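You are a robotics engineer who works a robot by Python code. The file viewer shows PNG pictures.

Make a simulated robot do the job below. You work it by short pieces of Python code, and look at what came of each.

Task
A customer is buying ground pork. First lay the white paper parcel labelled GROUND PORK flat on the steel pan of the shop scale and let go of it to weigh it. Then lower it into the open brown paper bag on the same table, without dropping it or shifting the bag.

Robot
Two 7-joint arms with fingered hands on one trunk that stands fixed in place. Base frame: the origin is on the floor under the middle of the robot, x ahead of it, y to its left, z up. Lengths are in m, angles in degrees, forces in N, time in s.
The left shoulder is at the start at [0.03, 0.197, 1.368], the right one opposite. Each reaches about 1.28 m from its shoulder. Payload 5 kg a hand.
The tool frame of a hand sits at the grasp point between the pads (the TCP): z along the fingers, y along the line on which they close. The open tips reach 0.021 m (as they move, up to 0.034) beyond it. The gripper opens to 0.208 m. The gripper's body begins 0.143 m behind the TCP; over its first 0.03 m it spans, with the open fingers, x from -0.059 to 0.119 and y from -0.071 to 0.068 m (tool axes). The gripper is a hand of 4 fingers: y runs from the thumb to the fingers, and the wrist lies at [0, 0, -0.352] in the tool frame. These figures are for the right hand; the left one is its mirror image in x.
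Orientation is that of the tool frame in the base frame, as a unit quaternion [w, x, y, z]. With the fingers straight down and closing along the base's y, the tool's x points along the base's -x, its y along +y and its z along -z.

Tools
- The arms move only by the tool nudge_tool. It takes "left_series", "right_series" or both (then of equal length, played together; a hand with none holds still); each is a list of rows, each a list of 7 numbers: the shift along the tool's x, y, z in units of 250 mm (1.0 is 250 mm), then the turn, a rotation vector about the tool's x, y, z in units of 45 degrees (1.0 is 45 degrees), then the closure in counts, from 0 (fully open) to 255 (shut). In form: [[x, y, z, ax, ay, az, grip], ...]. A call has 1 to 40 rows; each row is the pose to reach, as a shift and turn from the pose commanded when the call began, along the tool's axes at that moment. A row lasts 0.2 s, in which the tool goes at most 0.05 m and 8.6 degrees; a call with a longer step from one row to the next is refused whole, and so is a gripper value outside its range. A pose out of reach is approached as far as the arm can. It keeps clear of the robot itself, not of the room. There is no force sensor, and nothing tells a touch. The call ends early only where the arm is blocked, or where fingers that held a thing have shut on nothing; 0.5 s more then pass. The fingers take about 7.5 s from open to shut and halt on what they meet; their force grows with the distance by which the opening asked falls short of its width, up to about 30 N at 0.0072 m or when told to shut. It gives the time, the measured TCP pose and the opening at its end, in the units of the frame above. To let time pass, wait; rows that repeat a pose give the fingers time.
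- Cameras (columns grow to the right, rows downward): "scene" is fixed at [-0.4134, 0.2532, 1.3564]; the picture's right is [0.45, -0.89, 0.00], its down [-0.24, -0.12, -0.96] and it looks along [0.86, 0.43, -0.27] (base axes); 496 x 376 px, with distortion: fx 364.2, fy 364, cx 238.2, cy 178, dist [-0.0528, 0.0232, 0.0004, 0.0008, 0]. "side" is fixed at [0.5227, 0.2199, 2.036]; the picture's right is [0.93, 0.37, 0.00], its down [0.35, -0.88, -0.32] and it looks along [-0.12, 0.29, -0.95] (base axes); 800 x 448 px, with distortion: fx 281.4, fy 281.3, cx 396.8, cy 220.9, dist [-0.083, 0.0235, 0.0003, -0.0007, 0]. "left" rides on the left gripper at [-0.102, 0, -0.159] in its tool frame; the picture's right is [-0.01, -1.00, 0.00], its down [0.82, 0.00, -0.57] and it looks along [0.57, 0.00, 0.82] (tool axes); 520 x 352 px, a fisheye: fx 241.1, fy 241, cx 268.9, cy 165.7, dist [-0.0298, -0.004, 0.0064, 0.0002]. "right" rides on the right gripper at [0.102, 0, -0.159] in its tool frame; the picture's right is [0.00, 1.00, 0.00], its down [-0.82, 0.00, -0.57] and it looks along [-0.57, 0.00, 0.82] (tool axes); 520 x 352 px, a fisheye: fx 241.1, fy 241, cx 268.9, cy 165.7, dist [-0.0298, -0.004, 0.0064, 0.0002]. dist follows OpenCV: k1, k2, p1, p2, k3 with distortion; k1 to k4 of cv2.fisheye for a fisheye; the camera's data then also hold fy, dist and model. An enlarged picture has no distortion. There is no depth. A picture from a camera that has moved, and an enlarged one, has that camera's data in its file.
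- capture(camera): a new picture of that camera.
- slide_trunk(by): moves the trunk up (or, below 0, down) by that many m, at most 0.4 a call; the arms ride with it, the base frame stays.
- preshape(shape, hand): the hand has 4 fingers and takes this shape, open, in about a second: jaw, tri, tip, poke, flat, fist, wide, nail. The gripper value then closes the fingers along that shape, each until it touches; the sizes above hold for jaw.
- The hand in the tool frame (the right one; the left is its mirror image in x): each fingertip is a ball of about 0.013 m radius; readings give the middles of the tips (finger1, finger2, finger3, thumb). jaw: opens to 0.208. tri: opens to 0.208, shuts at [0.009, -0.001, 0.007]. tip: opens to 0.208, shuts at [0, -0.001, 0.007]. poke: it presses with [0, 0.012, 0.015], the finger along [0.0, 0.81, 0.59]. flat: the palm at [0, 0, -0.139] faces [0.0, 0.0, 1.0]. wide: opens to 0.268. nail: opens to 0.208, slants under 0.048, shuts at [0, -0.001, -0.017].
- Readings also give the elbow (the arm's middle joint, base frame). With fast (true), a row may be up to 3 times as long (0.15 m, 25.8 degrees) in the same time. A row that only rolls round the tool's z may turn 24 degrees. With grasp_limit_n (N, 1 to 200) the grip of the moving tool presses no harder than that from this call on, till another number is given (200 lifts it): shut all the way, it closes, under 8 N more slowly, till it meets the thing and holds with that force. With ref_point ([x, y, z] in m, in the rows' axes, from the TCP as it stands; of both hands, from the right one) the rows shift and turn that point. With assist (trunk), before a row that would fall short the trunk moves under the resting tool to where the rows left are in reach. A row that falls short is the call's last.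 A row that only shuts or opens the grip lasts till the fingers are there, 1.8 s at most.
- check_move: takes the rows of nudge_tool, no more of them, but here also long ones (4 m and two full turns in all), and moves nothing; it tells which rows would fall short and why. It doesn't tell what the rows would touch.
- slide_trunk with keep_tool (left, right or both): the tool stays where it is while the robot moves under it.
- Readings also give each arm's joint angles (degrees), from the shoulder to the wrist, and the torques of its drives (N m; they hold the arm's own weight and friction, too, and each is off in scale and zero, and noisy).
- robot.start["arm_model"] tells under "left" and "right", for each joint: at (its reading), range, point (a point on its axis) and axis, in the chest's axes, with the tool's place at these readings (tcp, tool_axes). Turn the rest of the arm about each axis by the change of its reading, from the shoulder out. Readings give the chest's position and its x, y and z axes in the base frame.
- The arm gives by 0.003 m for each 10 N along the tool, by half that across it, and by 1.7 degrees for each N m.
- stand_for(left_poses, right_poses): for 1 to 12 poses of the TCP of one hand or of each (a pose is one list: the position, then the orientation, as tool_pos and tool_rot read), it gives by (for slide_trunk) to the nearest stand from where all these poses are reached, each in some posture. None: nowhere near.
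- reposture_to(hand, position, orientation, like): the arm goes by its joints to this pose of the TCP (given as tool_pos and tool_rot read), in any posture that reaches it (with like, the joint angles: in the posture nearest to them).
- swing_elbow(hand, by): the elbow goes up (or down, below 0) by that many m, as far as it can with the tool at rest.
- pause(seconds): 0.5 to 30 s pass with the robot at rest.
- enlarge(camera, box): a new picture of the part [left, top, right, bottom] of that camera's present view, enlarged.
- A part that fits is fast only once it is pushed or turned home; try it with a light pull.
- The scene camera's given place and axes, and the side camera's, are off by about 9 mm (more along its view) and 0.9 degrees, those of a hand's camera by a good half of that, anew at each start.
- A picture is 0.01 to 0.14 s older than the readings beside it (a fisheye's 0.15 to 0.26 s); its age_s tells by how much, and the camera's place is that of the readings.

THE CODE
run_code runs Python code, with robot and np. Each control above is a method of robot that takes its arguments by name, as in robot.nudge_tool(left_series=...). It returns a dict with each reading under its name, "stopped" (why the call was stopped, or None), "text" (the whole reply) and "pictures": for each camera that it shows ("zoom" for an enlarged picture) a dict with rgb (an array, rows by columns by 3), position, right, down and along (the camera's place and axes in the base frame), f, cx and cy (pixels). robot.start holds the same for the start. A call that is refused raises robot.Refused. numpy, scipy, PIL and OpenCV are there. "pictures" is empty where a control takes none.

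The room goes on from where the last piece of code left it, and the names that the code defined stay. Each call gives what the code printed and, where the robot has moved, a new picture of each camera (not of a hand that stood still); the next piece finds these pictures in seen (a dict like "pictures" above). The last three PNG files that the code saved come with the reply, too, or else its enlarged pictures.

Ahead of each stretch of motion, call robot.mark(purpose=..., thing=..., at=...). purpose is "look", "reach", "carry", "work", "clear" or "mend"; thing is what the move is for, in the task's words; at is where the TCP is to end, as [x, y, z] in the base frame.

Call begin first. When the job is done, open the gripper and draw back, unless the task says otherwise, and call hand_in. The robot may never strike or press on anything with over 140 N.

Request:
begin()

```text
The code runs in /workdir/runs/start0.
clock: 0.0
left_tool_pos: [0.5056, 0.7397, 1.3319]
left_tool_rot: [-0.001, 0.001, 1.0, -0.001]
left_opening: 0.2077
left_shape: jaw
left_fingertips: [[-0.0364, 0.1168, 0.008], [-0.0002, 0.1168, 0.0082], [0.0365, 0.1163, 0.008], [0.0, -0.1197, 0.0061]]
left_joint angles: [27.2, 16.6, -17.4, 74.5, -9.8, 75.7, 48.0]
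left_joint torques: [-10.72, -36.42, 1.28, -18.43, 0.09, -0.1, 0.23]
left_elbow: [0.1806, 0.4374, 1.7547]
right_tool_pos: [0.6436, 0.1115, 1.3961]
right_tool_rot: [-0.001, 0.0, 1.0, 0.0]
right_opening: 0.2079
right_shape: jaw
right_fingertips: [[0.0366, 0.1163, 0.0094], [0.0006, 0.1159, 0.0091], [-0.037, 0.1162, 0.0088], [-0.0003, -0.1183, 0.0067]]
right_joint angles: [-32.3, 34.8, 3.5, 75.4, -18.4, 82.1, -50.2]
right_joint torques: [-12.1, -44.38, 8.23, -27.11, 0.55, 0.04, 0.14]
right_elbow: [0.2883, -0.1674, 1.7723]
trunk travel left (down, up): [-0.22, 0.27]
chest position: [0.0046, 0.0037, 1.3658]
chest axes: [[1.0, 0.0004, -0.0034], [-0.0004, 1.0, -0.0027], [0.0034, 0.0027, 1.0]]
at 0 s; pictures: scene, right, left, side
```

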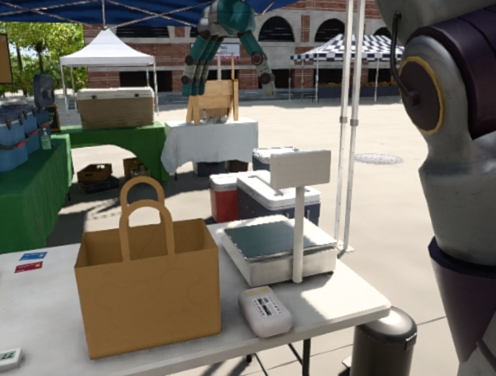

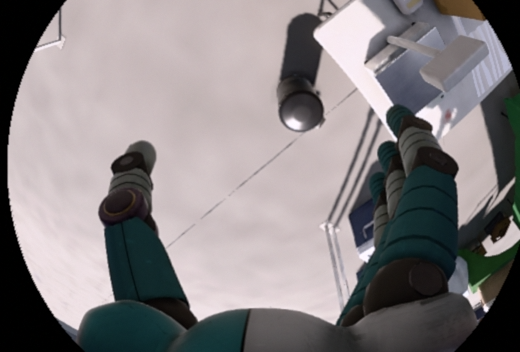

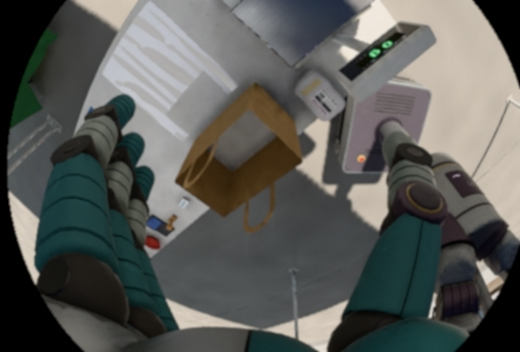

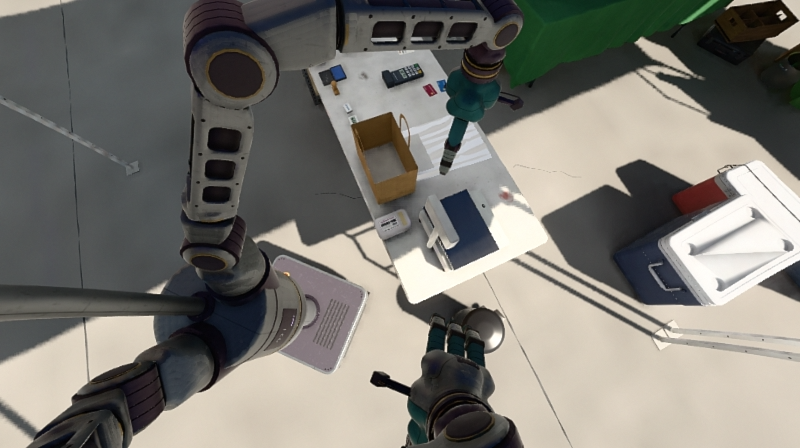

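```python
import pprint
for k,v in robot.start.items():
    if k not in ('pictures','text'): print(k, v)
for k,v in robot.start['pictures'].items():
    print(k, {a:b for a,b in v.items() if a!='rgb'})
z1=robot.enlarge(camera='side', box=[330,90,530,290])
z2=robot.enlarge(camera='scene', box=[200,130,380,350])
z3=robot.enlarge(camera='left', box=[260,40,380,150])
for z in (z1,z2,z3):
    print({a:(b if a!='rgb' else b.shape) for a,b in z['pictures']['zoom'].items()})
```

```text
stopped None
clock 0.0
left_tool_pos [0.5056, 0.7397, 1.3319]
left_tool_rot [-0.001, 0.001, 1.0, -0.001]
left_opening 0.2077
left_shape jaw
left_fingertips [[-0.0364, 0.1168, 0.008], [-0.0002, 0.1168, 0.0082], [0.0365, 0.1163, 0.008], [0.0, -0.1197, 0.0061]]
left_joint angles [27.2, 16.6, -17.4, 74.5, -9.8, 75.7, 48.0]
left_joint torques [-10.72, -36.42, 1.28, -18.43, 0.09, -0.1, 0.23]
left_elbow [0.1806, 0.4374, 1.7547]
right_tool_pos [0.6436, 0.1115, 1.3961]
right_tool_rot [-0.001, 0.0, 1.0, 0.0]
right_opening 0.2079
right_shape jaw
right_fingertips [[0.0366, 0.1163, 0.0094], [0.0006, 0.1159, 0.0091], [-0.037, 0.1162, 0.0088], [-0.0003, -0.1183, 0.0067]]
right_joint angles [-32.3, 34.8, 3.5, 75.4, -18.4, 82.1, -50.2]
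right_joint torques [-12.1, -44.38, 8.23, -27.11, 0.55, 0.04, 0.14]
right_elbow [0.2883, -0.1674, 1.7723]
trunk travel left (down, up) [-0.22, 0.27]
chest position [0.0046, 0.0037, 1.3658]
chest axes [[1.0, 0.0004, -0.0034], [-0.0004, 1.0, -0.0027], [0.0034, 0.0027, 1.0]]
arm_model {'left': {'at': [27.16, 16.58, -17.43, 74.48, -9.82, 75.74, 47.96], 'range': [[-129.0, 129.0], [-84.0, 118.0], [-147.0, 147.0], [2.0, 147.0], [-164.0, 164.0], [-115.0, 115.0], [-172.0, 172.0]], 'point': [[0.026, 0.1326, -0.165], [0.0254, 0.1932, 0.0023], [0.0614, 0.2576, 0.1254], [0.1748, 0.4316, 0.3917], [0.2792, 0.5358, 0.3991], [0.4957, 0.7311, 0.3272], [0.4961, 0.7314, 0.2572]], 'axis': [[-0.0032, 0.3404, 0.9403], [-0.4555, 0.8366, -0.3044], [-0.2511, -0.4487, -0.8577], [-0.6903, 0.7041, -0.1663], [-0.721, -0.6503, 0.2393], [-0.6699, 0.7424, -0.0008], [-0.0058, -0.0042, 1.0]], 'slides': [False, False, False, False, False, False, False], 'tcp': [0.4978, 0.7326, -0.0249], 'tool_axes': [[-1.0, -0.0003, -0.0058], [-0.0004, 1.0, 0.0042], [0.0058, 0.0042, -1.0]]}, 'right': {'at': [-32.25, 34.76, 3.51, 75.38, -18.43, 82.15, -50.19], 'range': [[-129.0, 129.0], [-84.0, 118.0], [-147.0, 147.0], [2.0, 147.0], [-164.0, 164.0], [-115.0, 115.0], [-172.0, 172.0]], 'point': [[0.026, -0.139, -0.1658], [0.0254, -0.2005, 0.0013], [0.0942, -0.2003, 0.1272], [0.2832, -0.1714, 0.4055], [0.4036, -0.0887, 0.4278], [0.6323, 0.102, 0.3889], [0.6327, 0.1023, 0.3189]], 'axis': [[0.0032, 0.3454, -0.9385], [-0.5346, 0.7937, 0.2903], [0.4793, 0.0018, 0.8777], [-0.5762, 0.7549, 0.3131], [0.7616, 0.635, -0.1295], [-0.6405, 0.768, -0.0004], [0.0058, 0.0043, -1.0]], 'slides': [False, False, False, False, False, False, False], 'tcp': [0.6343, 0.1035, 0.0367], 'tool_axes': [[-1.0, -0.0004, -0.0058], [-0.0004, 1.0, 0.0043], [0.0058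, 0.0043, -1.0]]}}
scene {'position': array([-0.4134,  0.2532,  1.3564]), 'right': array([ 0.4513, -0.8924,  0.    ]), 'down': array([-0.244 , -0.1234, -0.9619]), 'along': array([ 0.8584,  0.4341, -0.2734]), 'f': 364.2, 'cx': 238.2, 'cy': 178.0, 'fy': 364.0, 'dist': array([-0.0528,  0.0232,  0.0004,  0.0008,  0.    ]), 'model': 'radial', 'age_s': 0.052}
right {'position': array([0.5422, 0.1099, 1.5547]), 'right': array([ 0.0049,  1.    , -0.0013]), 'down': array([ 0.8216, -0.0034,  0.57  ]), 'along': array([ 0.57  , -0.0038, -0.8216]), 'f': 241.1, 'cx': 268.9, 'cy': 165.7, 'fy': 241.0, 'dist': array([-0.0298, -0.004 ,  0.0064,  0.0002]), 'model': 'fisheye', 'age_s': 0.222}
left {'position': array([0.608 , 0.7406, 1.4908]), 'right': array([ 0.0059, -1.    ,  0.0012]), 'down': array([-0.82  , -0.0041,  0.5724]), 'along': array([-0.5724, -0.0044, -0.82  ]), 'f': 241.1, 'cx': 268.9, 'cy': 165.7, 'fy': 241.0, 'dist': array([-0.0298, -0.004 ,  0.0064,  0.0002]), 'model': 'fisheye', 'age_s': 0.229}
side {'position': array([0.5227, 0.2199, 2.036 ]), 'right': array([0.9306, 0.3659, 0.    ]), 'down': array([ 0.3472, -0.883 , -0.3158]), 'along': array([-0.1156,  0.2939, -0.9488]), 'f': 281.4, 'cx': 396.8, 'cy': 220.9, 'fy': 281.3, 'dist': array([-0.083 ,  0.0235,  0.0003, -0.0007,  0.    ]), 'model': 'radial', 'age_s': 0.031}
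{'position': array([0.5227, 0.2199, 2.036 ]), 'right': array([0.9306, 0.3659, 0.    ]), 'down': array([ 0.3472, -0.883 , -0.3158]), 'along': array([-0.1156,  0.2939, -0.9488]), 'f': 610.7, 'cx': 324.1, 'cy': 294.5, 'age_s': 0.031, 'rgb': (448, 800, 3)}
{'position': array([-0.4134,  0.2532,  1.3564]), 'right': array([ 0.4513, -0.8924,  0.    ]), 'down': array([-0.244 , -0.1234, -0.9619]), 'along': array([ 0.8584,  0.4341, -0.2734]), 'f': 612.1, 'cx': 159.3, 'cy': 81.3, 'age_s': 0.052, 'rgb': (375, 496, 3)}
{'position': array([0.608 , 0.7406, 1.4908]), 'right': array([ 0.0059, -1.    ,  0.0012]), 'down': array([-0.82  , -0.0041,  0.5724]), 'along': array([-0.5724, -0.0044, -0.82  ]), 'f': 857.4, 'cx': 35.2, 'cy': 562.2, 'age_s': 0.229, 'rgb': (520, 520, 3)}
at 0 s; pictures: 002_zoom.png, 003_zoom.png, 004_zoom.png
```

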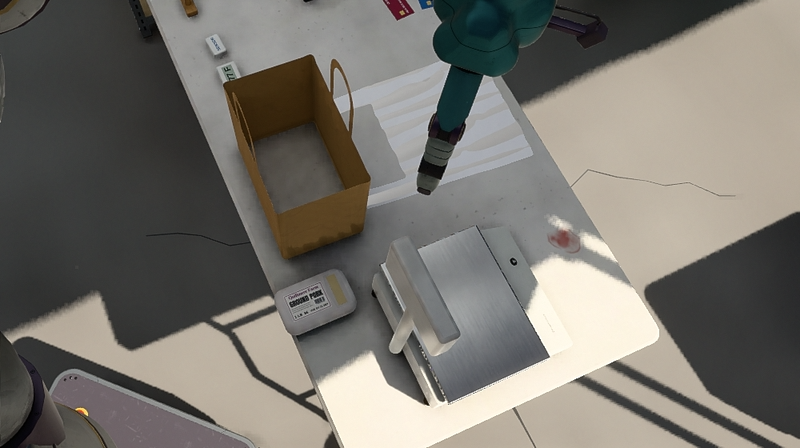

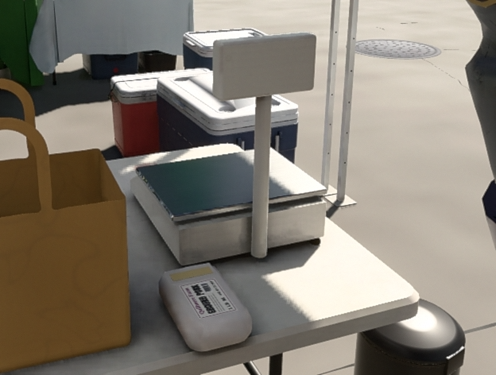

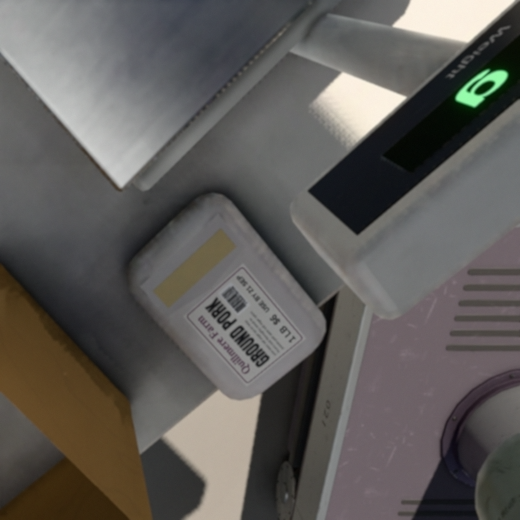

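```python
import cv2
from PIL import Image, ImageDraw
from scipy.spatial.transform import Rotation as Rot
P0=robot.start['pictures']
def ray(c,u,v):
    if 'dist' in c and c.get('dist') is not None:
        K=np.array([[c['f'],0,c['cx']],[0,c.get('fy',c['f']),c['cy']],[0,0,1.]])
        pt=np.array([[[u,v]]],float)
        if c['model']=='fisheye': xy=cv2.fisheye.undistortPoints(pt,K,np.array(c['dist']))[0,0]
        else: xy=cv2.undistortPoints(pt,K,np.array(c['dist']))[0,0]
    else: xy=[(u-c['cx'])/c['f'],(v-c['cy'])/c['f']]
    d=xy[0]*c['right']+xy[1]*c['down']+c['along']
    return np.array(c['position']),d/np.linalg.norm(d)
def proj(c,P):
    P=np.atleast_2d(P).astype(float)-c['position']
    X=np.stack([P@c['right'],P@c['down'],P@c['along']],1)
    K=np.array([[c['f'],0,c['cx']],[0,c.get('fy',c['f']),c['cy']],[0,0,1.]])
    if 'dist' in c and c.get('dist') is not None:
        if c['model']=='fisheye': return cv2.fisheye.projectPoints(X[None],np.zeros(3),np.zeros(3),K,np.array(c['dist']))[0][0]
        return cv2.projectPoints(X,np.zeros(3),np.zeros(3),K,np.array(c['dist']))[0][:,0]
    return X[:,:2]/X[:,2:]*c['f']+[c['cx'],c['cy']]
def tri(*obs):
    A=np.zeros((3,3));b=np.zeros(3);R=[]
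    for c,u,v in obs:
        o,d=ray(c,u,v);M=np.eye(3)-np.outer(d,d);A+=M;b+=M@o;R.append((o,M))
    p=np.linalg.solve(A,b)
    return p.round(4),[round(float(np.linalg.norm(M@(p-o))),4) for o,M in R]
def onz(c,u,v,z):
    o,d=ray(c,u,v);return (o+d*(z-o[2])/d[2]).round(4)
def zoom(cam,box): return robot.enlarge(camera=cam,box=box)['pictures']['zoom']
Zs1=z1['pictures']['zoom'];Zc1=z2['pictures']['zoom'];Zl1=z3['pictures']['zoom']
Zs2=zoom('side',[350,185,470,260])
Zc2=zoom('scene',[225,275,305,345])
Zr2=zoom('right',[330,0,500,130])
```

```text
at 0 s; pictures: 005_zoom.png, 006_zoom.png, 007_zoom.png
```

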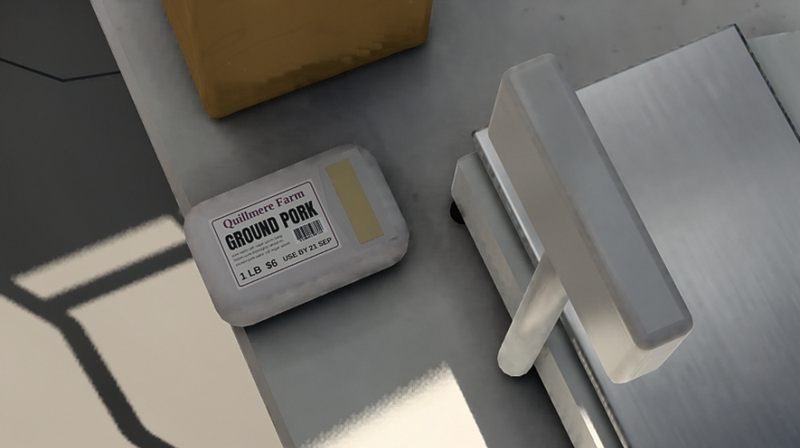

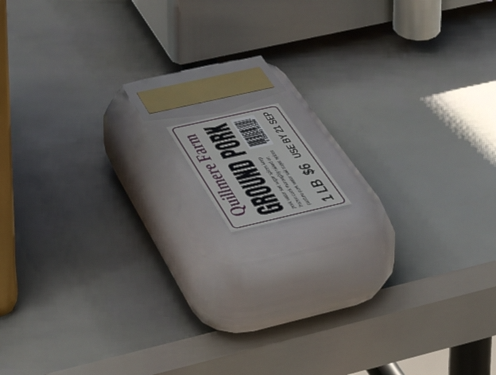

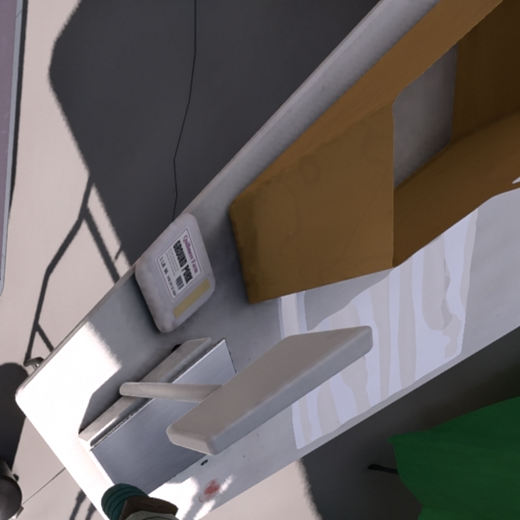

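```python
L={'Q':((210,221),(231,232),(251,386)),'F':((311,179),(166,126),(186,316)),'S':((341,247),(278,104),(243,263)),'1':((239,289),(351,204),(308,333))}
for k,(a,b,c) in L.items():
    print(k,tri((Zs2,*a),(Zc2,*b),(Zl1,*c)), tri((Zs2,*a),(Zc2,*b))[0], tri((Zs2,*a),(Zl1,*c))[0], tri((Zc2,*b),(Zl1,*c))[0])
Zs3=zoom('side',[330,100,450,215])
Zc3=zoom('scene',[60,165,240,370])
Zl3=zoom('left',[160,70,320,240])
```

```text
Q (array([0.297 , 0.5546, 0.7814]), [0.0172, 0.0093, 0.0096]) [0.2931 0.5582 0.7817] [0.3055 0.5586 0.8102] [0.3    0.5467 0.7744]
F (array([0.359 , 0.6176, 0.7808]), [0.0167, 0.0092, 0.009]) [0.3548 0.6203 0.782 ] [0.3653 0.6198 0.8092] [0.363  0.6106 0.7736]
S (array([0.4024, 0.5745, 0.7803]), [0.0163, 0.0097, 0.0085]) [0.3972 0.576  0.7827] [0.4068 0.5784 0.806 ] [0.4075 0.5677 0.7729]
1 (array([0.3422, 0.5121, 0.7804]), [0.018, 0.0094, 0.0111]) [0.3354 0.5144 0.7835] [0.3484 0.5174 0.8058] [0.348  0.5043 0.7723]
at 0 s; pictures: 008_zoom.png, 009_zoom.png, 010_zoom.png
```

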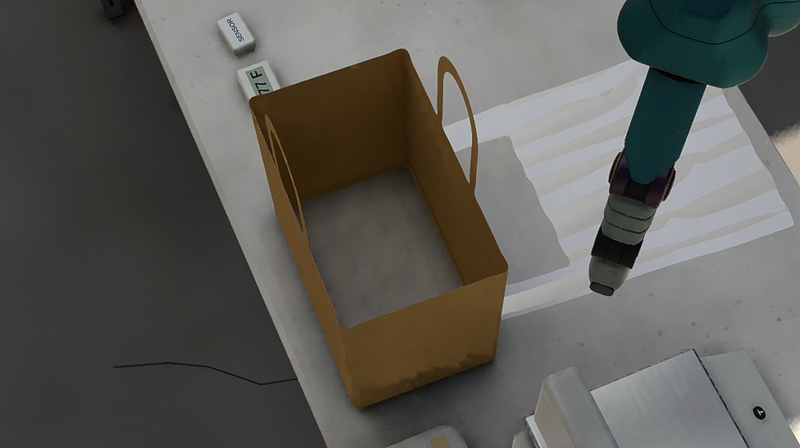

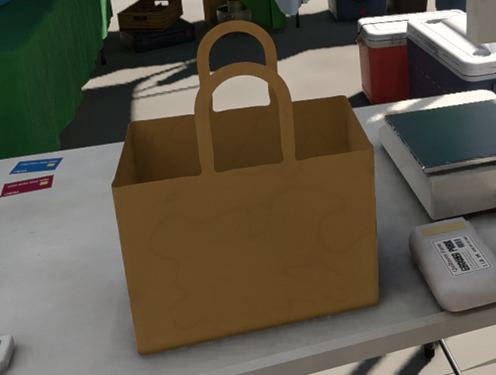

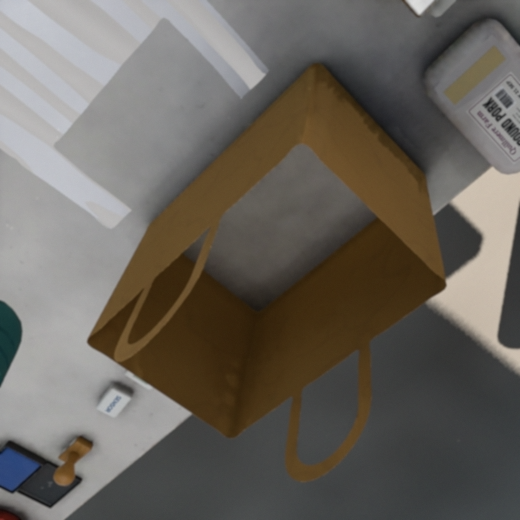

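```python
def Rq(q): return Rot.from_quat([q[1],q[2],q[3],q[0]])
def tips(r,h): return np.array(r[h+'_tool_pos'])+Rq(r[h+'_tool_rot']).apply(np.array(r[h+'_fingertips']))
TL=tips(robot.start,'left');TR=tips(robot.start,'right')
print(TL,TR)
def show(c,pts,name,lines=(),sc=1):
    im=Image.fromarray(np.asarray(c['rgb']).astype(np.uint8))
    if sc!=1: im=im.resize((int(im.width*sc),int(im.height*sc)),Image.LANCZOS)
    d=ImageDraw.Draw(im)
    if len(pts):
        for u,v in (proj(c,np.array(pts))+.5)*sc-.5: d.ellipse([u-2,v-2,u+2,v+2],outline='red')
    for ln in lines:
        ln=np.array(ln);pp=np.concatenate([np.linspace(a,b,10) for a,b in zip(ln[:-1],ln[1:])])
        d.line([tuple(x) for x in (proj(c,pp)+.5)*sc-.5],fill='lime')
    im.save(name)
Zc4=zoom('scene',[170,10,290,110]);show(Zc4,TL,'a.png');print(proj(Zc4,TL))
Zs4=zoom('side',[410,295,510,365]);show(Zs4,TR,'b.png');print(proj(Zs4,TR))
Zs5=zoom('side',[410,125,490,190]);show(Zs5,TL,'c.png');print(proj(Zs5,TL))
```

```text
[[0.5422172  0.85641068 1.32359347]
 [0.50601695 0.85648275 1.3234658 ]
 [0.4693165  0.85605662 1.32374013]
 [0.50534863 0.61998829 1.32603966]] [[ 0.60698127  0.2278      1.38677322]
 [ 0.6429818   0.2274      1.38700122]
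 [ 0.68058233  0.2277      1.38722602]
 [ 0.6438866  -0.0068      1.38939941]]
[[147.46695261 287.04198901]
 [122.93078205 288.4324536 ]
 [ 97.06716181 289.39585664]
 [400.85570813 289.38722625]]
[[233.82920462 183.97409723]
 [328.95256761 224.4807099 ]
 [430.41082002 265.39264904]
 [102.42081267 969.68816258]]
[[ 587.42864033  -68.51640254]
 [ 511.24484341  -92.36313613]
 [ 434.62831433 -116.08734579]
 [ 346.86498013  334.19223194]]
at 0 s; pictures: a.png, b.png, c.png
```

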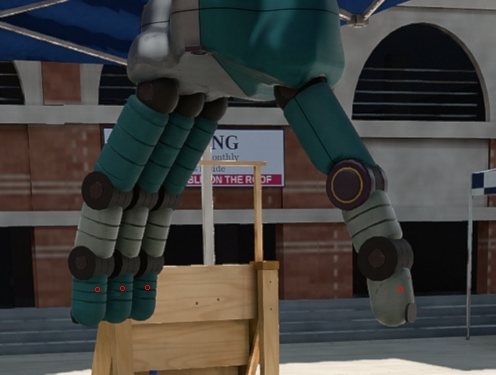

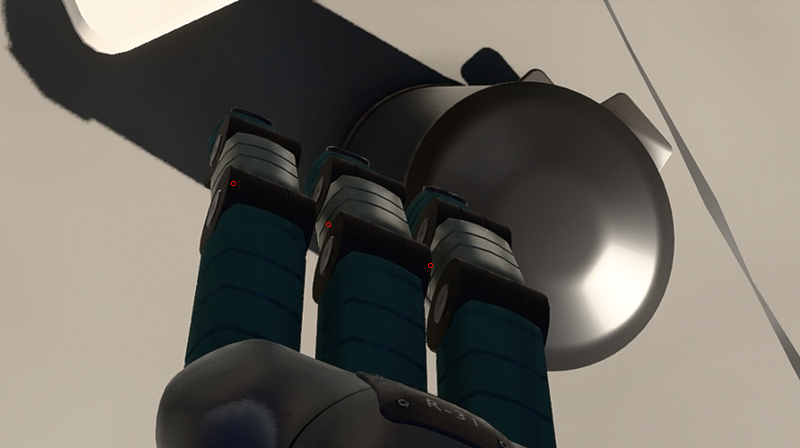

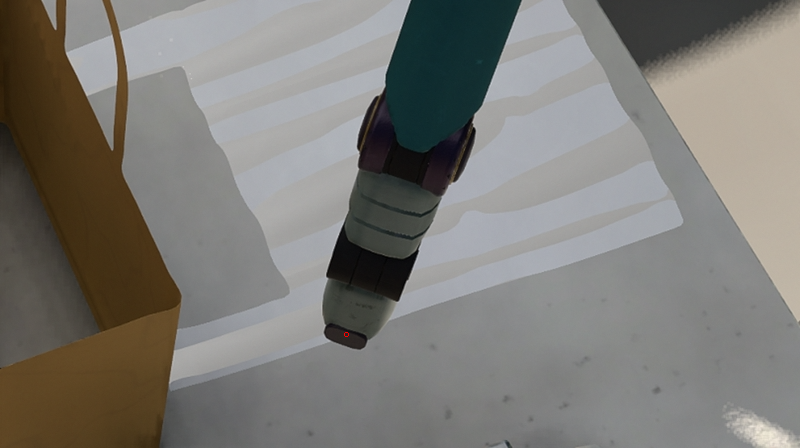

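```python
Zl4=zoom('left',[80,80,200,200]);show(Zl4,TL,'a.png');print(proj(Zl4,TL))
Zl5=zoom('left',[350,95,440,185]);show(Zl5,TL,'b.png');print(proj(Zl5,TL))
Zs6=zoom('side',[400,180,540,280]);show(Zs6,[],'c.png')
```

```text
[[ 279.74750527  203.96886471]
 [ 324.81846403  318.61771478]
 [ 362.60995921  413.07909643]
 [1108.5139224   328.39859786]]
[[-935.71196136  166.00743295]
 [-871.63618642  328.99961497]
 [-817.90936529  463.29199297]
 [ 242.51570186  342.90474768]]
at 0 s; pictures: a.png, b.png, c.png
```

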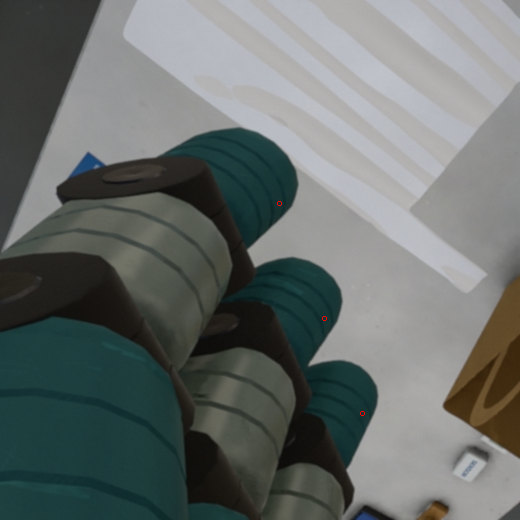

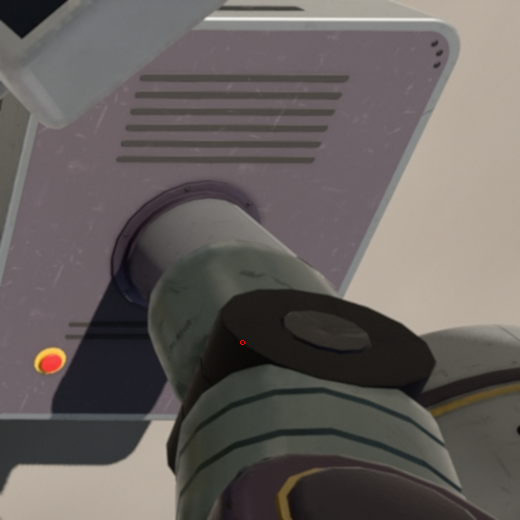

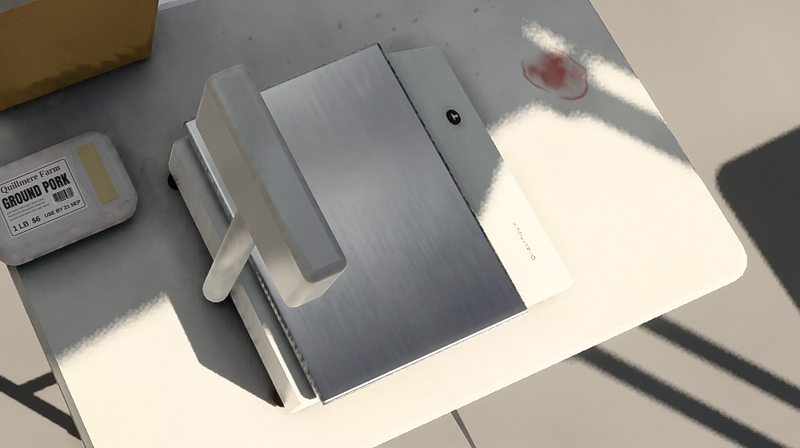

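```python
Zc6=zoom('scene',[215,200,345,295]);
Zc7=zoom('scene',[260,140,340,200]);
Zl6=zoom('left',[270,0,450,130]);
```

```text
at 0 s; pictures: 017_zoom.png, 018_zoom.png, 019_zoom.png
```

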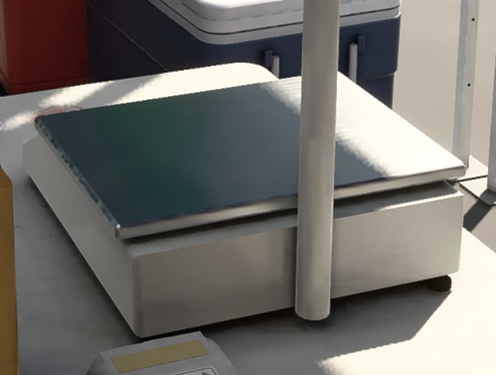

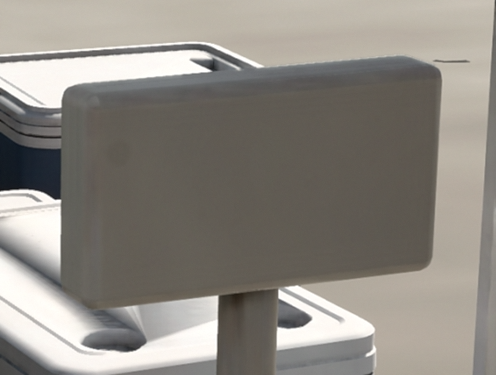

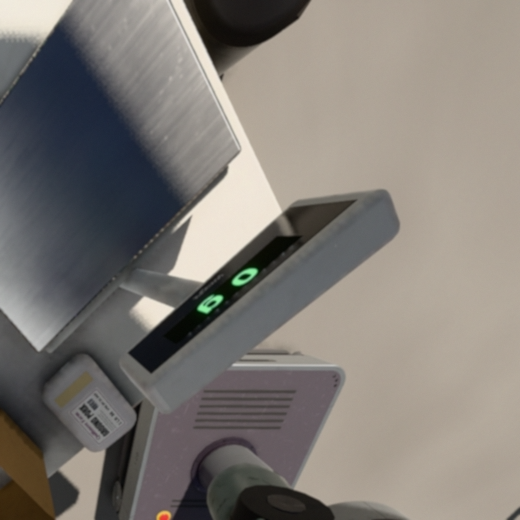

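```python
from scipy.optimize import least_squares
S,C,Lf,Rg='side','scene','left','right'
obs={
'Q':[(S,Zs2,210,221),(C,Zc2,231,232),(Lf,Zl1,251,386),(Rg,Zr2,188,230)],
'F':[(S,Zs2,311,179),(C,Zc2,166,126),(Lf,Zl1,186,316),(Rg,Zr2,202,272)],
'S':[(S,Zs2,341,247),(C,Zc2,278,104),(Lf,Zl1,243,263),(Rg,Zr2,173,299)],
'1':[(S,Zs2,239,289),(C,Zc2,351,204),(Lf,Zl1,308,333),(Rg,Zr2,156,259)],
'A':[(S,Zs3,343,329),(C,Zc3,373,149),(Lf,Zl3,445,284),(Rg,Zr2,393,101)],
'B':[(S,Zs3,507,268),(C,Zc3,346,96),(Lf,Zl3,304,140),(Rg,Zr2,393,268)],
'C':[(S,Zs3,405,48),(C,Zc3,130,122),(Lf,Zl3,89,342)],
'D':[(S,Zs3,250,99),(C,Zc3,111,186),(Lf,Zl3,230,437)],
'Ab':[(S,Zs3,357,407),(C,Zc3,379,305),(Rg,Zr2,229,208)],
'Bb':[(S,Zs3,494,360),(Lf,Zl3,317,64),(Rg,Zr2,250,303)],
'P1':[(S,Zs6,186,122),(C,Zc6,117,226),(Lf,Zl1,121,189),(Rg,Zr2,225,340)],
'P2':[(S,Zs6,380,43),(C,Zc6,35,116)],
'P3':[(S,Zs6,528,311),(C,Zc6,337,71)],
'P4':[(S,Zs6,322,404),(C,Zc6,466,166),(Lf,Zl6,241,151),(Rg,Zr2,90,449)],
}
known=[(C,Zc4,141,305,TL[0]),(C,Zc4,116,306,TL[1]),(C,Zc4,88,308,TL[2]),(C,Zc4,392,308,TL[3]),
(S,Zs5,355,313,TL[3]),(S,Zs4,243,148,TR[0]),(S,Zs4,340,186,TR[1]),(S,Zs4,440,224,TR[2]),
(Lf,Zl4,240,185,TL[0]),(Lf,Zl4,293,306,TL[1]),(Lf,Zl4,336,401,TL[2]),(Lf,Zl5,232,325,TL[3])]
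cams=[S,C,Lf,Rg]
def corr(c,e):
    B=np.stack([c['right'],c['down'],c['along']],1)
    B2=B@Rot.from_rotvec(e[3:]).as_matrix()
    d=dict(c);d['position']=c['position']+B@e[:3];d['right'],d['down'],d['along']=B2.T
    return d
names=list(obs)
x0=np.concatenate([np.zeros(24)]+[tri(*[o[1:] for o in obs[k]])[0] for k in names])
def rres(c,u,v,p):
    o,d=ray(c,u,v);w=p-o;return w-d*(w@d)
def res(x):
    E={c:x[6*i:6*i+6] for i,c in enumerate(cams)};r=[]
    Pt={k:x[24+3*i:27+3*i] for i,k in enumerate(names)}
    for c in cams:
        s=1 if c in(S,C) else .55
        r+=list(E[c]/(s*np.array([.006,.006,.01,.01,.01,.01])))
    for k in names:
        for cn,c,u,v in obs[k]: r+=list(rres(corr(c,E[cn]),u,v,Pt[k])/(.0012 if k in 'QFS1' and cn!=Rg else .003))
    for cn,c,u,v,p in known: r+=list(rres(corr(c,E[cn]),u,v,p)/.0025)
    for g in(['Q','F','S','1'],list('ABCD'),['P1','P2','P3','P4'],['Ab','Bb']):
        z=np.array([Pt[k][2] for k in g]);r+=list((z-z.mean())/.002)
    return np.array(r)
sol=least_squares(res,x0);x=sol.x;print(sol.cost,len(sol.fun))
cov=np.linalg.inv(sol.jac.T@sol.jac);sd=np.sqrt(np.diag(cov))
E={c:x[6*i:6*i+6] for i,c in enumerate(cams)}
for c in cams: print(c,(E[c][:3]*1000).round(1),np.degrees(E[c][3:]).round(2))
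Pt={k:x[24+3*i:27+3*i] for i,k in enumerate(names)}
for i,k in enumerate(names): print(k,Pt[k].round(4),sd[24+3*i:27+3*i].round(4),[round(np.linalg.norm(rres(corr(c,E[cn]),u,v,Pt[k]))*1000,1) for cn,c,u,v in obs[k]])
print([round(np.linalg.norm(rres(corr(c,E[cn]),u,v,p))*1000,1) for cn,c,u,v,p in known])
```

```text
22.62005160559072 218
side [-6.8  1.3 -3.1] [-0.88  0.24 -0.08]
scene [ 0.8 -5.9 -1.5] [0.34 0.14 0.6 ]
left [5.1 2.9 6.2] [-0.29 -0.13  0.22]
right [ 0.4  0.8 -6.9] [ 0.08  0.3  -0.08]
Q [0.2983 0.5475 0.7888] [0.0026 0.0022 0.0036] [np.float64(0.8), np.float64(1.1), np.float64(1.8), np.float64(6.0)]
F [0.3595 0.6093 0.789 ] [0.0025 0.0022 0.0035] [np.float64(0.5), np.float64(0.7), np.float64(0.4), np.float64(2.2)]
S [0.4022 0.5665 0.7885] [0.0024 0.0021 0.0036] [np.float64(0.6), np.float64(0.8), np.float64(1.2), np.float64(3.4)]
1 [0.3425 0.5049 0.7878] [0.0025 0.0022 0.0036] [np.float64(1.5), np.float64(0.2), np.float64(1.8), np.float64(1.6)]
A [0.2571 0.6457 0.9773] [0.0028 0.0024 0.003 ] [np.float64(0.9), np.float64(1.3), np.float64(2.2), np.float64(1.3)]
B [0.3989 0.7765 0.9779] [0.0025 0.0025 0.003 ] [np.float64(3.7), np.float64(2.3), np.float64(1.4), np.float64(0.2)]
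C [0.1838 1.0062 0.9772] [0.0031 0.0035 0.0031] [np.float64(1.3), np.float64(0.4), np.float64(1.3)]
D [0.0431 0.8761 0.9772] [0.0035 0.0033 0.0031] [np.float64(1.0), np.float64(0.1), np.float64(1.1)]
Ab [0.259  0.6453 0.7384] [0.0033 0.0032 0.0049] [np.float64(2.2), np.float64(2.7), np.float64(1.6)]
Bb [0.397  0.7753 0.7381] [0.0031 0.0033 0.0053] [np.float64(2.5), np.float64(2.0), np.float64(0.8)]
P1 [0.4698 0.6734 0.8441] [0.0027 0.0026 0.0037] [np.float64(0.5), np.float64(0.4), np.float64(0.9), np.float64(1.6)]
P2 [0.6297 0.8332 0.8443] [0.0037 0.0038 0.0039] [np.float64(0.7), np.float64(0.7)]
P3 [0.8517 0.6104 0.845 ] [0.0043 0.0033 0.004 ] [np.float64(0.7), np.float64(1.6)]
P4 [0.6891 0.4491 0.8445] [0.0029 0.0025 0.0039] [np.float64(0.9), np.float64(1.6), np.float64(1.4), np.float64(2.1)]
[np.float64(0.7), np.float64(0.4), np.float64(1.4), np.float64(1.8), np.float64(4.1), np.float64(0.3), np.float64(1.5), np.float64(1.8), np.float64(1.1), np.float64(0.8), np.float64(1.2), np.float64(1.5)]
at 0 s; pictures: none, as the robot has not moved
```

```python
cs=lambda c:corr(c,E[S]);cc=lambda c:corr(c,E[C]);cl=lambda c:corr(c,E[Lf]);cr=lambda c:corr(c,E[Rg])
# table frame: a along (1,1)/sqrt2, b along (-1,1)/sqrt2
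ea=np.array([1,1,0])/2**.5;eb=np.array([-1,1,0])/2**.5;ez=np.array([0,0,1.])
def ab(p): p=np.array(p);return np.round([p@ea,p@eb,p[2]],4)
for k in names: print(k,ab(Pt[k]))
print('display')
for o in [((cs(Zs6),209,76),(cc(Zc7),88,92),(cl(Zl6),166,413)),((cs(Zs6),244,64),(cc(Zc7),63,88),(cl(Zl6),148,380)),((cs(Zs6),312,284),(cc(Zc7),441,66),(cl(Zl6),400,228)),((cs(Zs6),291,308),(cc(Zc7),432,266))]:
    p,e=tri(*o);print(p,ab(p),e)
print('pole',ab(tri((cs(Zs6),214,291),(cc(Zc6),313,314))[0]))
print('handles')
for o in [((cs(Zs3),443,57),(cc(Zc3),236,21),(cl(Zl3),120,360)),((cs(Zs3),267,116),(cc(Zc3),243,62),(cl(Zl3),318,478))]:
    p,e=tri(*o);print(p,ab(p),e)
print('parcel outline')
for u,v in [(190,210),(260,177),(335,146),(375,157),(408,232),(402,260),(320,297),(250,325),(218,315),(184,228)]: print('s',ab(onz(cs(Zs2),u,v,.765)))
for u,v in [(130,262),(200,197),(228,197),(325,315),(318,345),(255,396),(225,392),(131,285)]: print('l',ab(onz(cl(Zl1),u,v,.765)))
```

```text
Q [0.5981 0.1762 0.7888]
F [0.6851 0.1766 0.789 ]
S [0.685  0.1162 0.7885]
1 [0.5992 0.1149 0.7878]
A [0.6384 0.2748 0.9773]
B [0.8311 0.267  0.9779]
C [0.8414 0.5816 0.9772]
D [0.6499 0.589  0.9772]
Ab [0.6394 0.2732 0.7384]
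Bb [0.829  0.2675 0.7381]
P1 [0.8083 0.1439 0.8441]
P2 [1.0344 0.144  0.8443]
P3 [ 1.0339 -0.1706  0.845 ]
P4 [ 0.8048 -0.1697  0.8445]
display
[0.4866 0.5957 1.1599] [0.7653 0.0771 1.1599] [0.0015, 0.0011, 0.0014]
[0.51   0.616  1.1559] [0.7962 0.075  1.1559] [0.0026, 0.0009, 0.0027]
[0.6105 0.4703 1.1581] [ 0.7642 -0.0991  1.1581] [0.0023, 0.0021, 0.0023]
[0.6112 0.4696 1.0646] [ 0.7642 -0.1001  1.0646] [0.0001, 0.0001]
pole [ 0.7762 -0.0141  0.7522]
handles
[0.2822 0.8995 1.121 ] [0.8356 0.4365 1.121 ] [0.0131, 0.0153, 0.0106]
[0.1424 0.7635 1.1202] [0.6406 0.4392 1.1202] [0.0133, 0.0119, 0.005]
parcel outline
s [0.5892 0.1982 0.765 ]
s [0.6515 0.2017 0.765 ]
s [0.7176 0.2019 0.765 ]
s [0.7435 0.1804 0.765 ]
s [0.7418 0.1119 0.765 ]
s [0.7278 0.0927 0.765 ]
s [0.6561 0.0908 0.765 ]
s [0.5967 0.0919 0.765 ]
s [0.5767 0.1093 0.765 ]
s [0.5792 0.1862 0.765 ]
l [0.7438 0.1835 0.765 ]
l [0.7427 0.1107 0.765 ]
l [0.727 0.095 0.765]
l [0.5921 0.0946 0.765 ]
l [0.5738 0.1141 0.765 ]
l [0.5737 0.182  0.765 ]
l [0.5962 0.1989 0.765 ]
l [0.729  0.1954 0.765 ]
at 0 s; pictures: none, as the robot has not moved
```

```python
def onplane(c,u,v,p0,n):
    o,d=ray(c,u,v);return o+d*((np.array(p0)-o)@n)/(d@n)
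tp=np.array(robot.start['left_tool_pos']);RL=Rq(robot.start['left_tool_rot'])
tool=lambda p:RL.inv().apply(p-tp).round(4)
for nm,xx,pts in(('f3',.0365+.016,[(152,95),(96,190),(82,263)]),('th',.017,[(305,100),(345,185),(377,258)])):
    for u,v in pts: print(nm,tool(onplane(cc(Zc4),u,v,tp-[xx,0,0],np.array([1,0,0.]))))
print(Zc4['f'])
Zc8=zoom('scene',[178,0,285,100])
Zs8=zoom('side',[425,40,545,130])
Zs9=zoom('side',[355,300,525,448])
```

```text
f3 [ 0.0529  0.0438 -0.1397]
f3 [ 0.0528  0.0948 -0.0772]
f3 [ 0.0528  0.1103 -0.0255]
th [ 0.0172 -0.059  -0.1338]
th [ 0.017  -0.0896 -0.0764]
th [ 0.0168 -0.1142 -0.0269]
1337.8
at 0 s; pictures: 020_zoom.png, 021_zoom.png, 022_zoom.png
```

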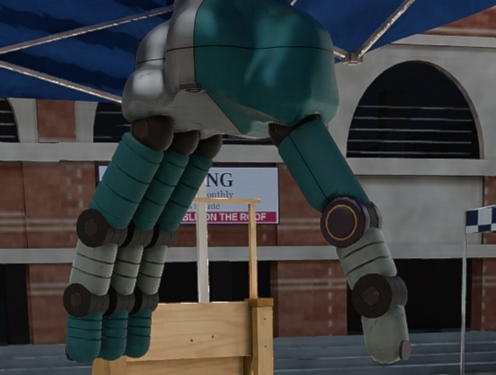

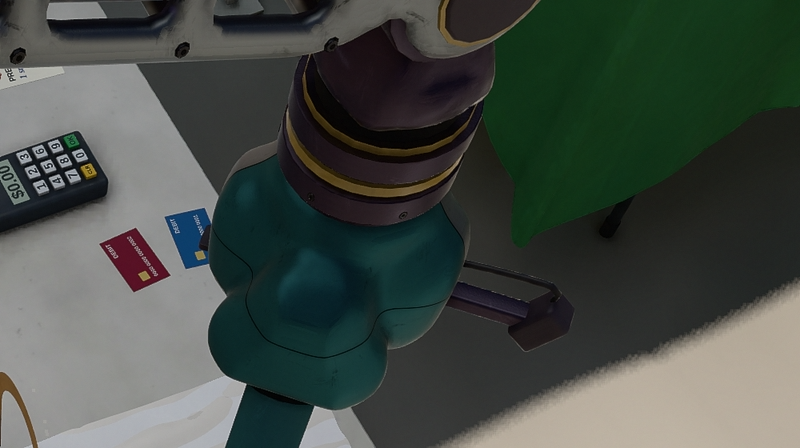

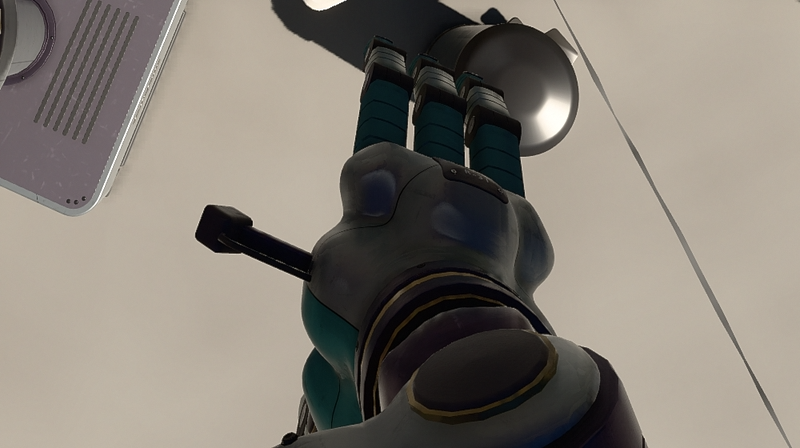

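```python
from scipy.interpolate import PchipInterpolator
def W(a,b,z): return a*ea+b*eb+z*ez
Rdown=Rot.from_quat([0,1,0,0])
def Ry(yaw): return Rot.from_euler('z',yaw,degrees=True)*Rdown
cmd={'p':np.array(robot.start['left_tool_pos']),'R':Rq(robot.start['left_tool_rot']),'g':0.}
def plan(wps,step=.04,rstep=6.,nmin=2,ease=True):
    # wps: list of (pos,R,grip); smooth path from the commanded pose
    X=[np.r_[cmd['p'],0,0,0,cmd['g']]]+[np.r_[p,np.degrees((cmd['R'].inv()*R).as_rotvec()),g] for p,R,g in wps]
    X=np.array(X)
    cost=lambda D:np.maximum(np.linalg.norm(D[:,:3],axis=1)/step,np.linalg.norm(D[:,3:6],axis=1)/rstep)
    T=np.stack([ea,eb,ez]);X[:,:3]=X[:,:3]@T.T
    s=np.r_[0,np.cumsum(cost(np.diff(X,axis=0))+1e-6)]
    Y=PchipInterpolator(s,X)(np.linspace(0,s[-1],600));Y[:,:3]=Y[:,:3]@T
    l=np.r_[0,np.cumsum(cost(np.diff(Y,axis=0))+1e-9)]
    n=max(nmin,int(np.ceil(l[-1]))+(2 if ease else 0))
    w=np.ones(n)
    if ease and n>=4: w[0]=w[-1]=.35;w[1]=w[-2]=.7
    t=np.cumsum(w)/w.sum()*l[-1]
    Z=np.stack([np.interp(t,l,Y[:,i]) for i in range(7)],1)
    rows=[[*map(float,cmd['R'].inv().apply(z[:3]-cmd['p'])/.25),*map(float,z[3:6]/45),float(np.clip(z[6],0,255))] for z in Z]
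    return rows,wps[-1],Z
def rep(r):
    R=Rq(r['left_tool_rot']);e=(R*Rdown.inv()).as_euler('ZYX',degrees=True)
    print('stopped',r['stopped'],'t',r['clock'],'abz',ab(r['left_tool_pos']),'ypr',e.round(2),'open',r['left_opening'])
    for k in('left_fingertips','left_joint angles','left_joint torques','left_elbow','chest position'): print(' ',k,r[k])
def go(pl,**kw):
    rows,(p,R,g),Z=pl
    r=robot.nudge_tool(left_series=rows,**kw)
    cmd.update(p=np.array(p),R=R,g=g);rep(r);return r
pl=plan([(W(.76,.15,1.29),Ry(22),35),(W(.655,.143,1.18),Ry(43),70),(W(.636,.143,1.08),Ry(45),88),(W(.636,.143,.98),Ry(45),88)])
for z in pl[2]: print(ab(z[:3]),z[3:].round(1))
print(robot.check_move(left_series=pl[0])['text'])
def q(R): x=R.as_quat();return [float(x[3]),*map(float,x[:3])]
print(robot.stand_for(left_poses=[[*map(float,p),*q(Ry(y))] for p,y in[(W(.636,.146,.78),45),(W(.9,0,.89),45),(W(.71,.43,1.2),45),(W(.71,.43,.78),45),(W(.8,.2,1.25),45)]])['text'])
```

```text
[0.869  0.1638 1.3306] [-0.  -0.  -2.   3.2]
[0.8461 0.1604 1.3261] [-0.  -0.1 -6.1  9.6]
[0.8139 0.156  1.3157] [ -0.1  -0.1 -12.   18.8]
[0.7824 0.1522 1.3017] [ -0.1  -0.1 -17.9  28.1]
[0.7518 0.1493 1.2853] [ -0.1  -0.1 -23.7  37.5]
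[0.7232 0.147  1.2652] [ -0.1  -0.1 -29.6  45.9]
[0.6954 0.1451 1.24  ] [ -0.1  -0.1 -35.4  54.2]
[0.6705 0.1436 1.21  ] [ -0.1  -0.2 -40.5  62.6]
[0.6534 0.143  1.1751] [ -0.1  -0.2 -43.3  71.2]
[0.6431 0.143  1.1375] [ -0.1  -0.2 -44.4  80.3]
[0.6369 0.143  1.099 ] [ -0.1  -0.2 -45.   86.9]
[0.636 0.143 1.06 ] [ -0.1  -0.2 -45.1  88. ]
[0.636 0.143 1.021] [ -0.1  -0.2 -45.1  88. ]
[0.636  0.143  0.9937] [ -0.1  -0.2 -45.1  88. ]
[0.636 0.143 0.98 ] [ -0.1  -0.2 -45.1  88. ]
every row is in reach
left fingertips at the last pose, as now bent (base frame): [[0.293, 0.658, 0.974], [0.267, 0.632, 0.974], [0.241, 0.606, 0.974], [0.435, 0.465, 0.976]]
by: 0.0
at 0 s; pictures: scene, side
```

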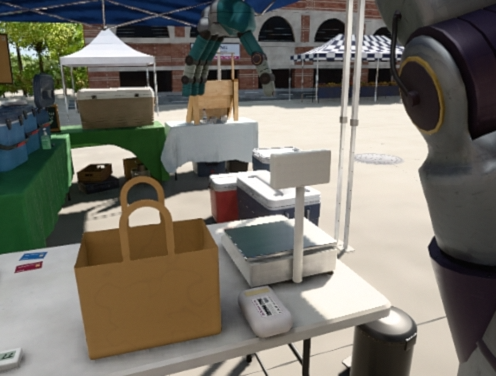

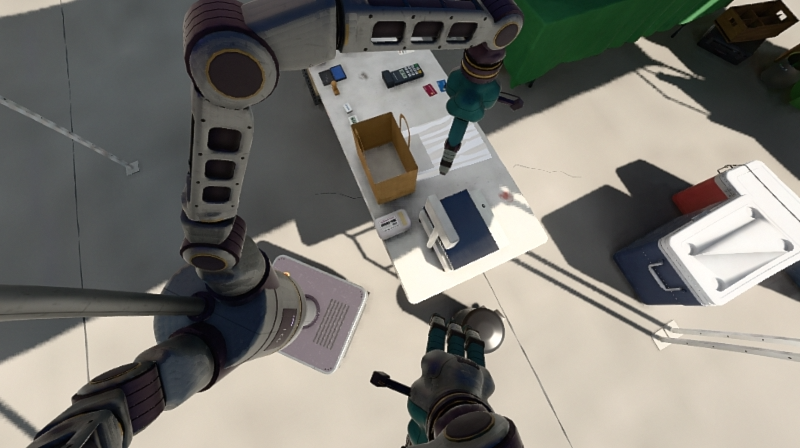

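```python
pl=plan([(W(.76,.15,1.29),Ry(22),30),(W(.655,.143,1.18),Ry(43),62),(W(.636,.143,1.08),Ry(45),80),(W(.636,.143,.99),Ry(45),88)])
robot.mark(purpose='reach',thing='white paper parcel labelled GROUND PORK',at=list(map(float,W(.636,.146,.785))))
r=go(pl)
r1=r
```

```text
stopped None t 4.2 abz [0.6369 0.1425 0.9906] ypr [45.18 -0.3   0.12] open 0.1347
  left_fingertips [[-0.0377, 0.0805, 0.0081], [0.0005, 0.081, 0.0078], [0.0376, 0.0808, 0.0071], [-0.0003, -0.0844, 0.0065]]
  left_joint angles [26.0, 18.3, -23.5, 129.6, -19.3, 19.0, 105.1]
  left_joint torques [-8.78, -25.05, 0.14, -8.7, 0.24, -0.26, 0.26]
  left_elbow [0.1916, 0.4406, 1.7485]
  chest position [0.0046, 0.0034, 1.3668]
at 4 s; pictures: scene, left, side
```

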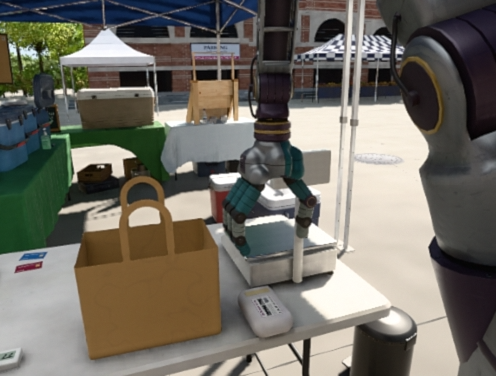

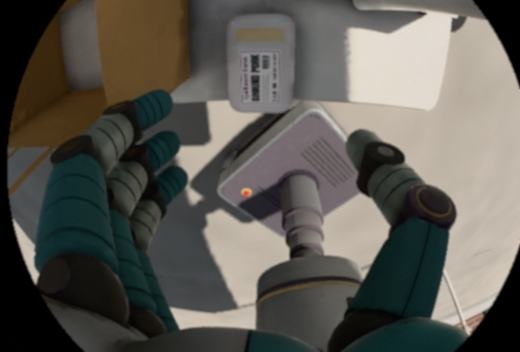

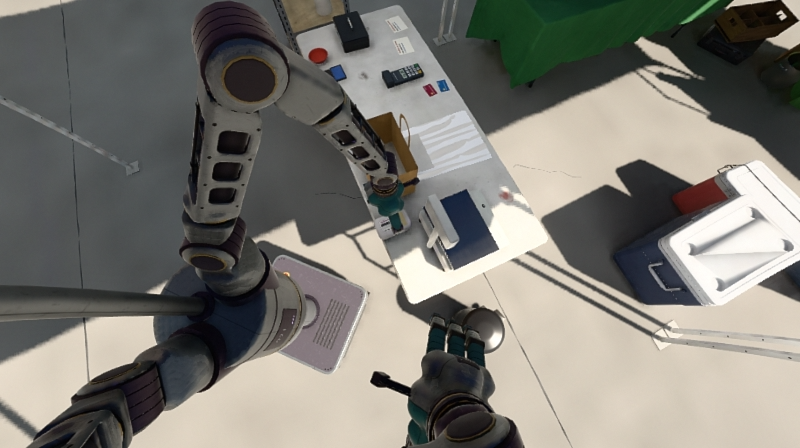

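```python
T1=tips(r1,'left')
Zl10=zoom('left',[200,0,330,125]);show(cl(Zl10),[Pt[k] for k in 'QFS1'],'a.png',sc=1.6);print(proj(cl(Zl10),[Pt[k] for k in 'QFS1'])*1.6)
Zc10=zoom('scene',[205,110,335,265]);show(cc(Zc10),T1,'b.png',sc=2);print(proj(cc(Zc10),T1)*2,Zc10['f'])
Zl11=zoom('left',[40,0,230,200]);show(cl(Zl11),[Pt[k] for k in['A','B','Ab','Bb']]+list(T1),'c.png',sc=1.6)
```

```text
[[321.33052272 728.79176133]
 [301.53464374 416.87275096]
 [525.64566567 417.64100968]
 [517.93029295 724.68016868]]
[[319.66466807 612.06625973]
 [342.62860585 642.96065993]
 [368.16126987 674.46468565]
 [642.86307491 593.39789062]] 876.2
at 4 s; pictures: a.png, b.png, c.png
```

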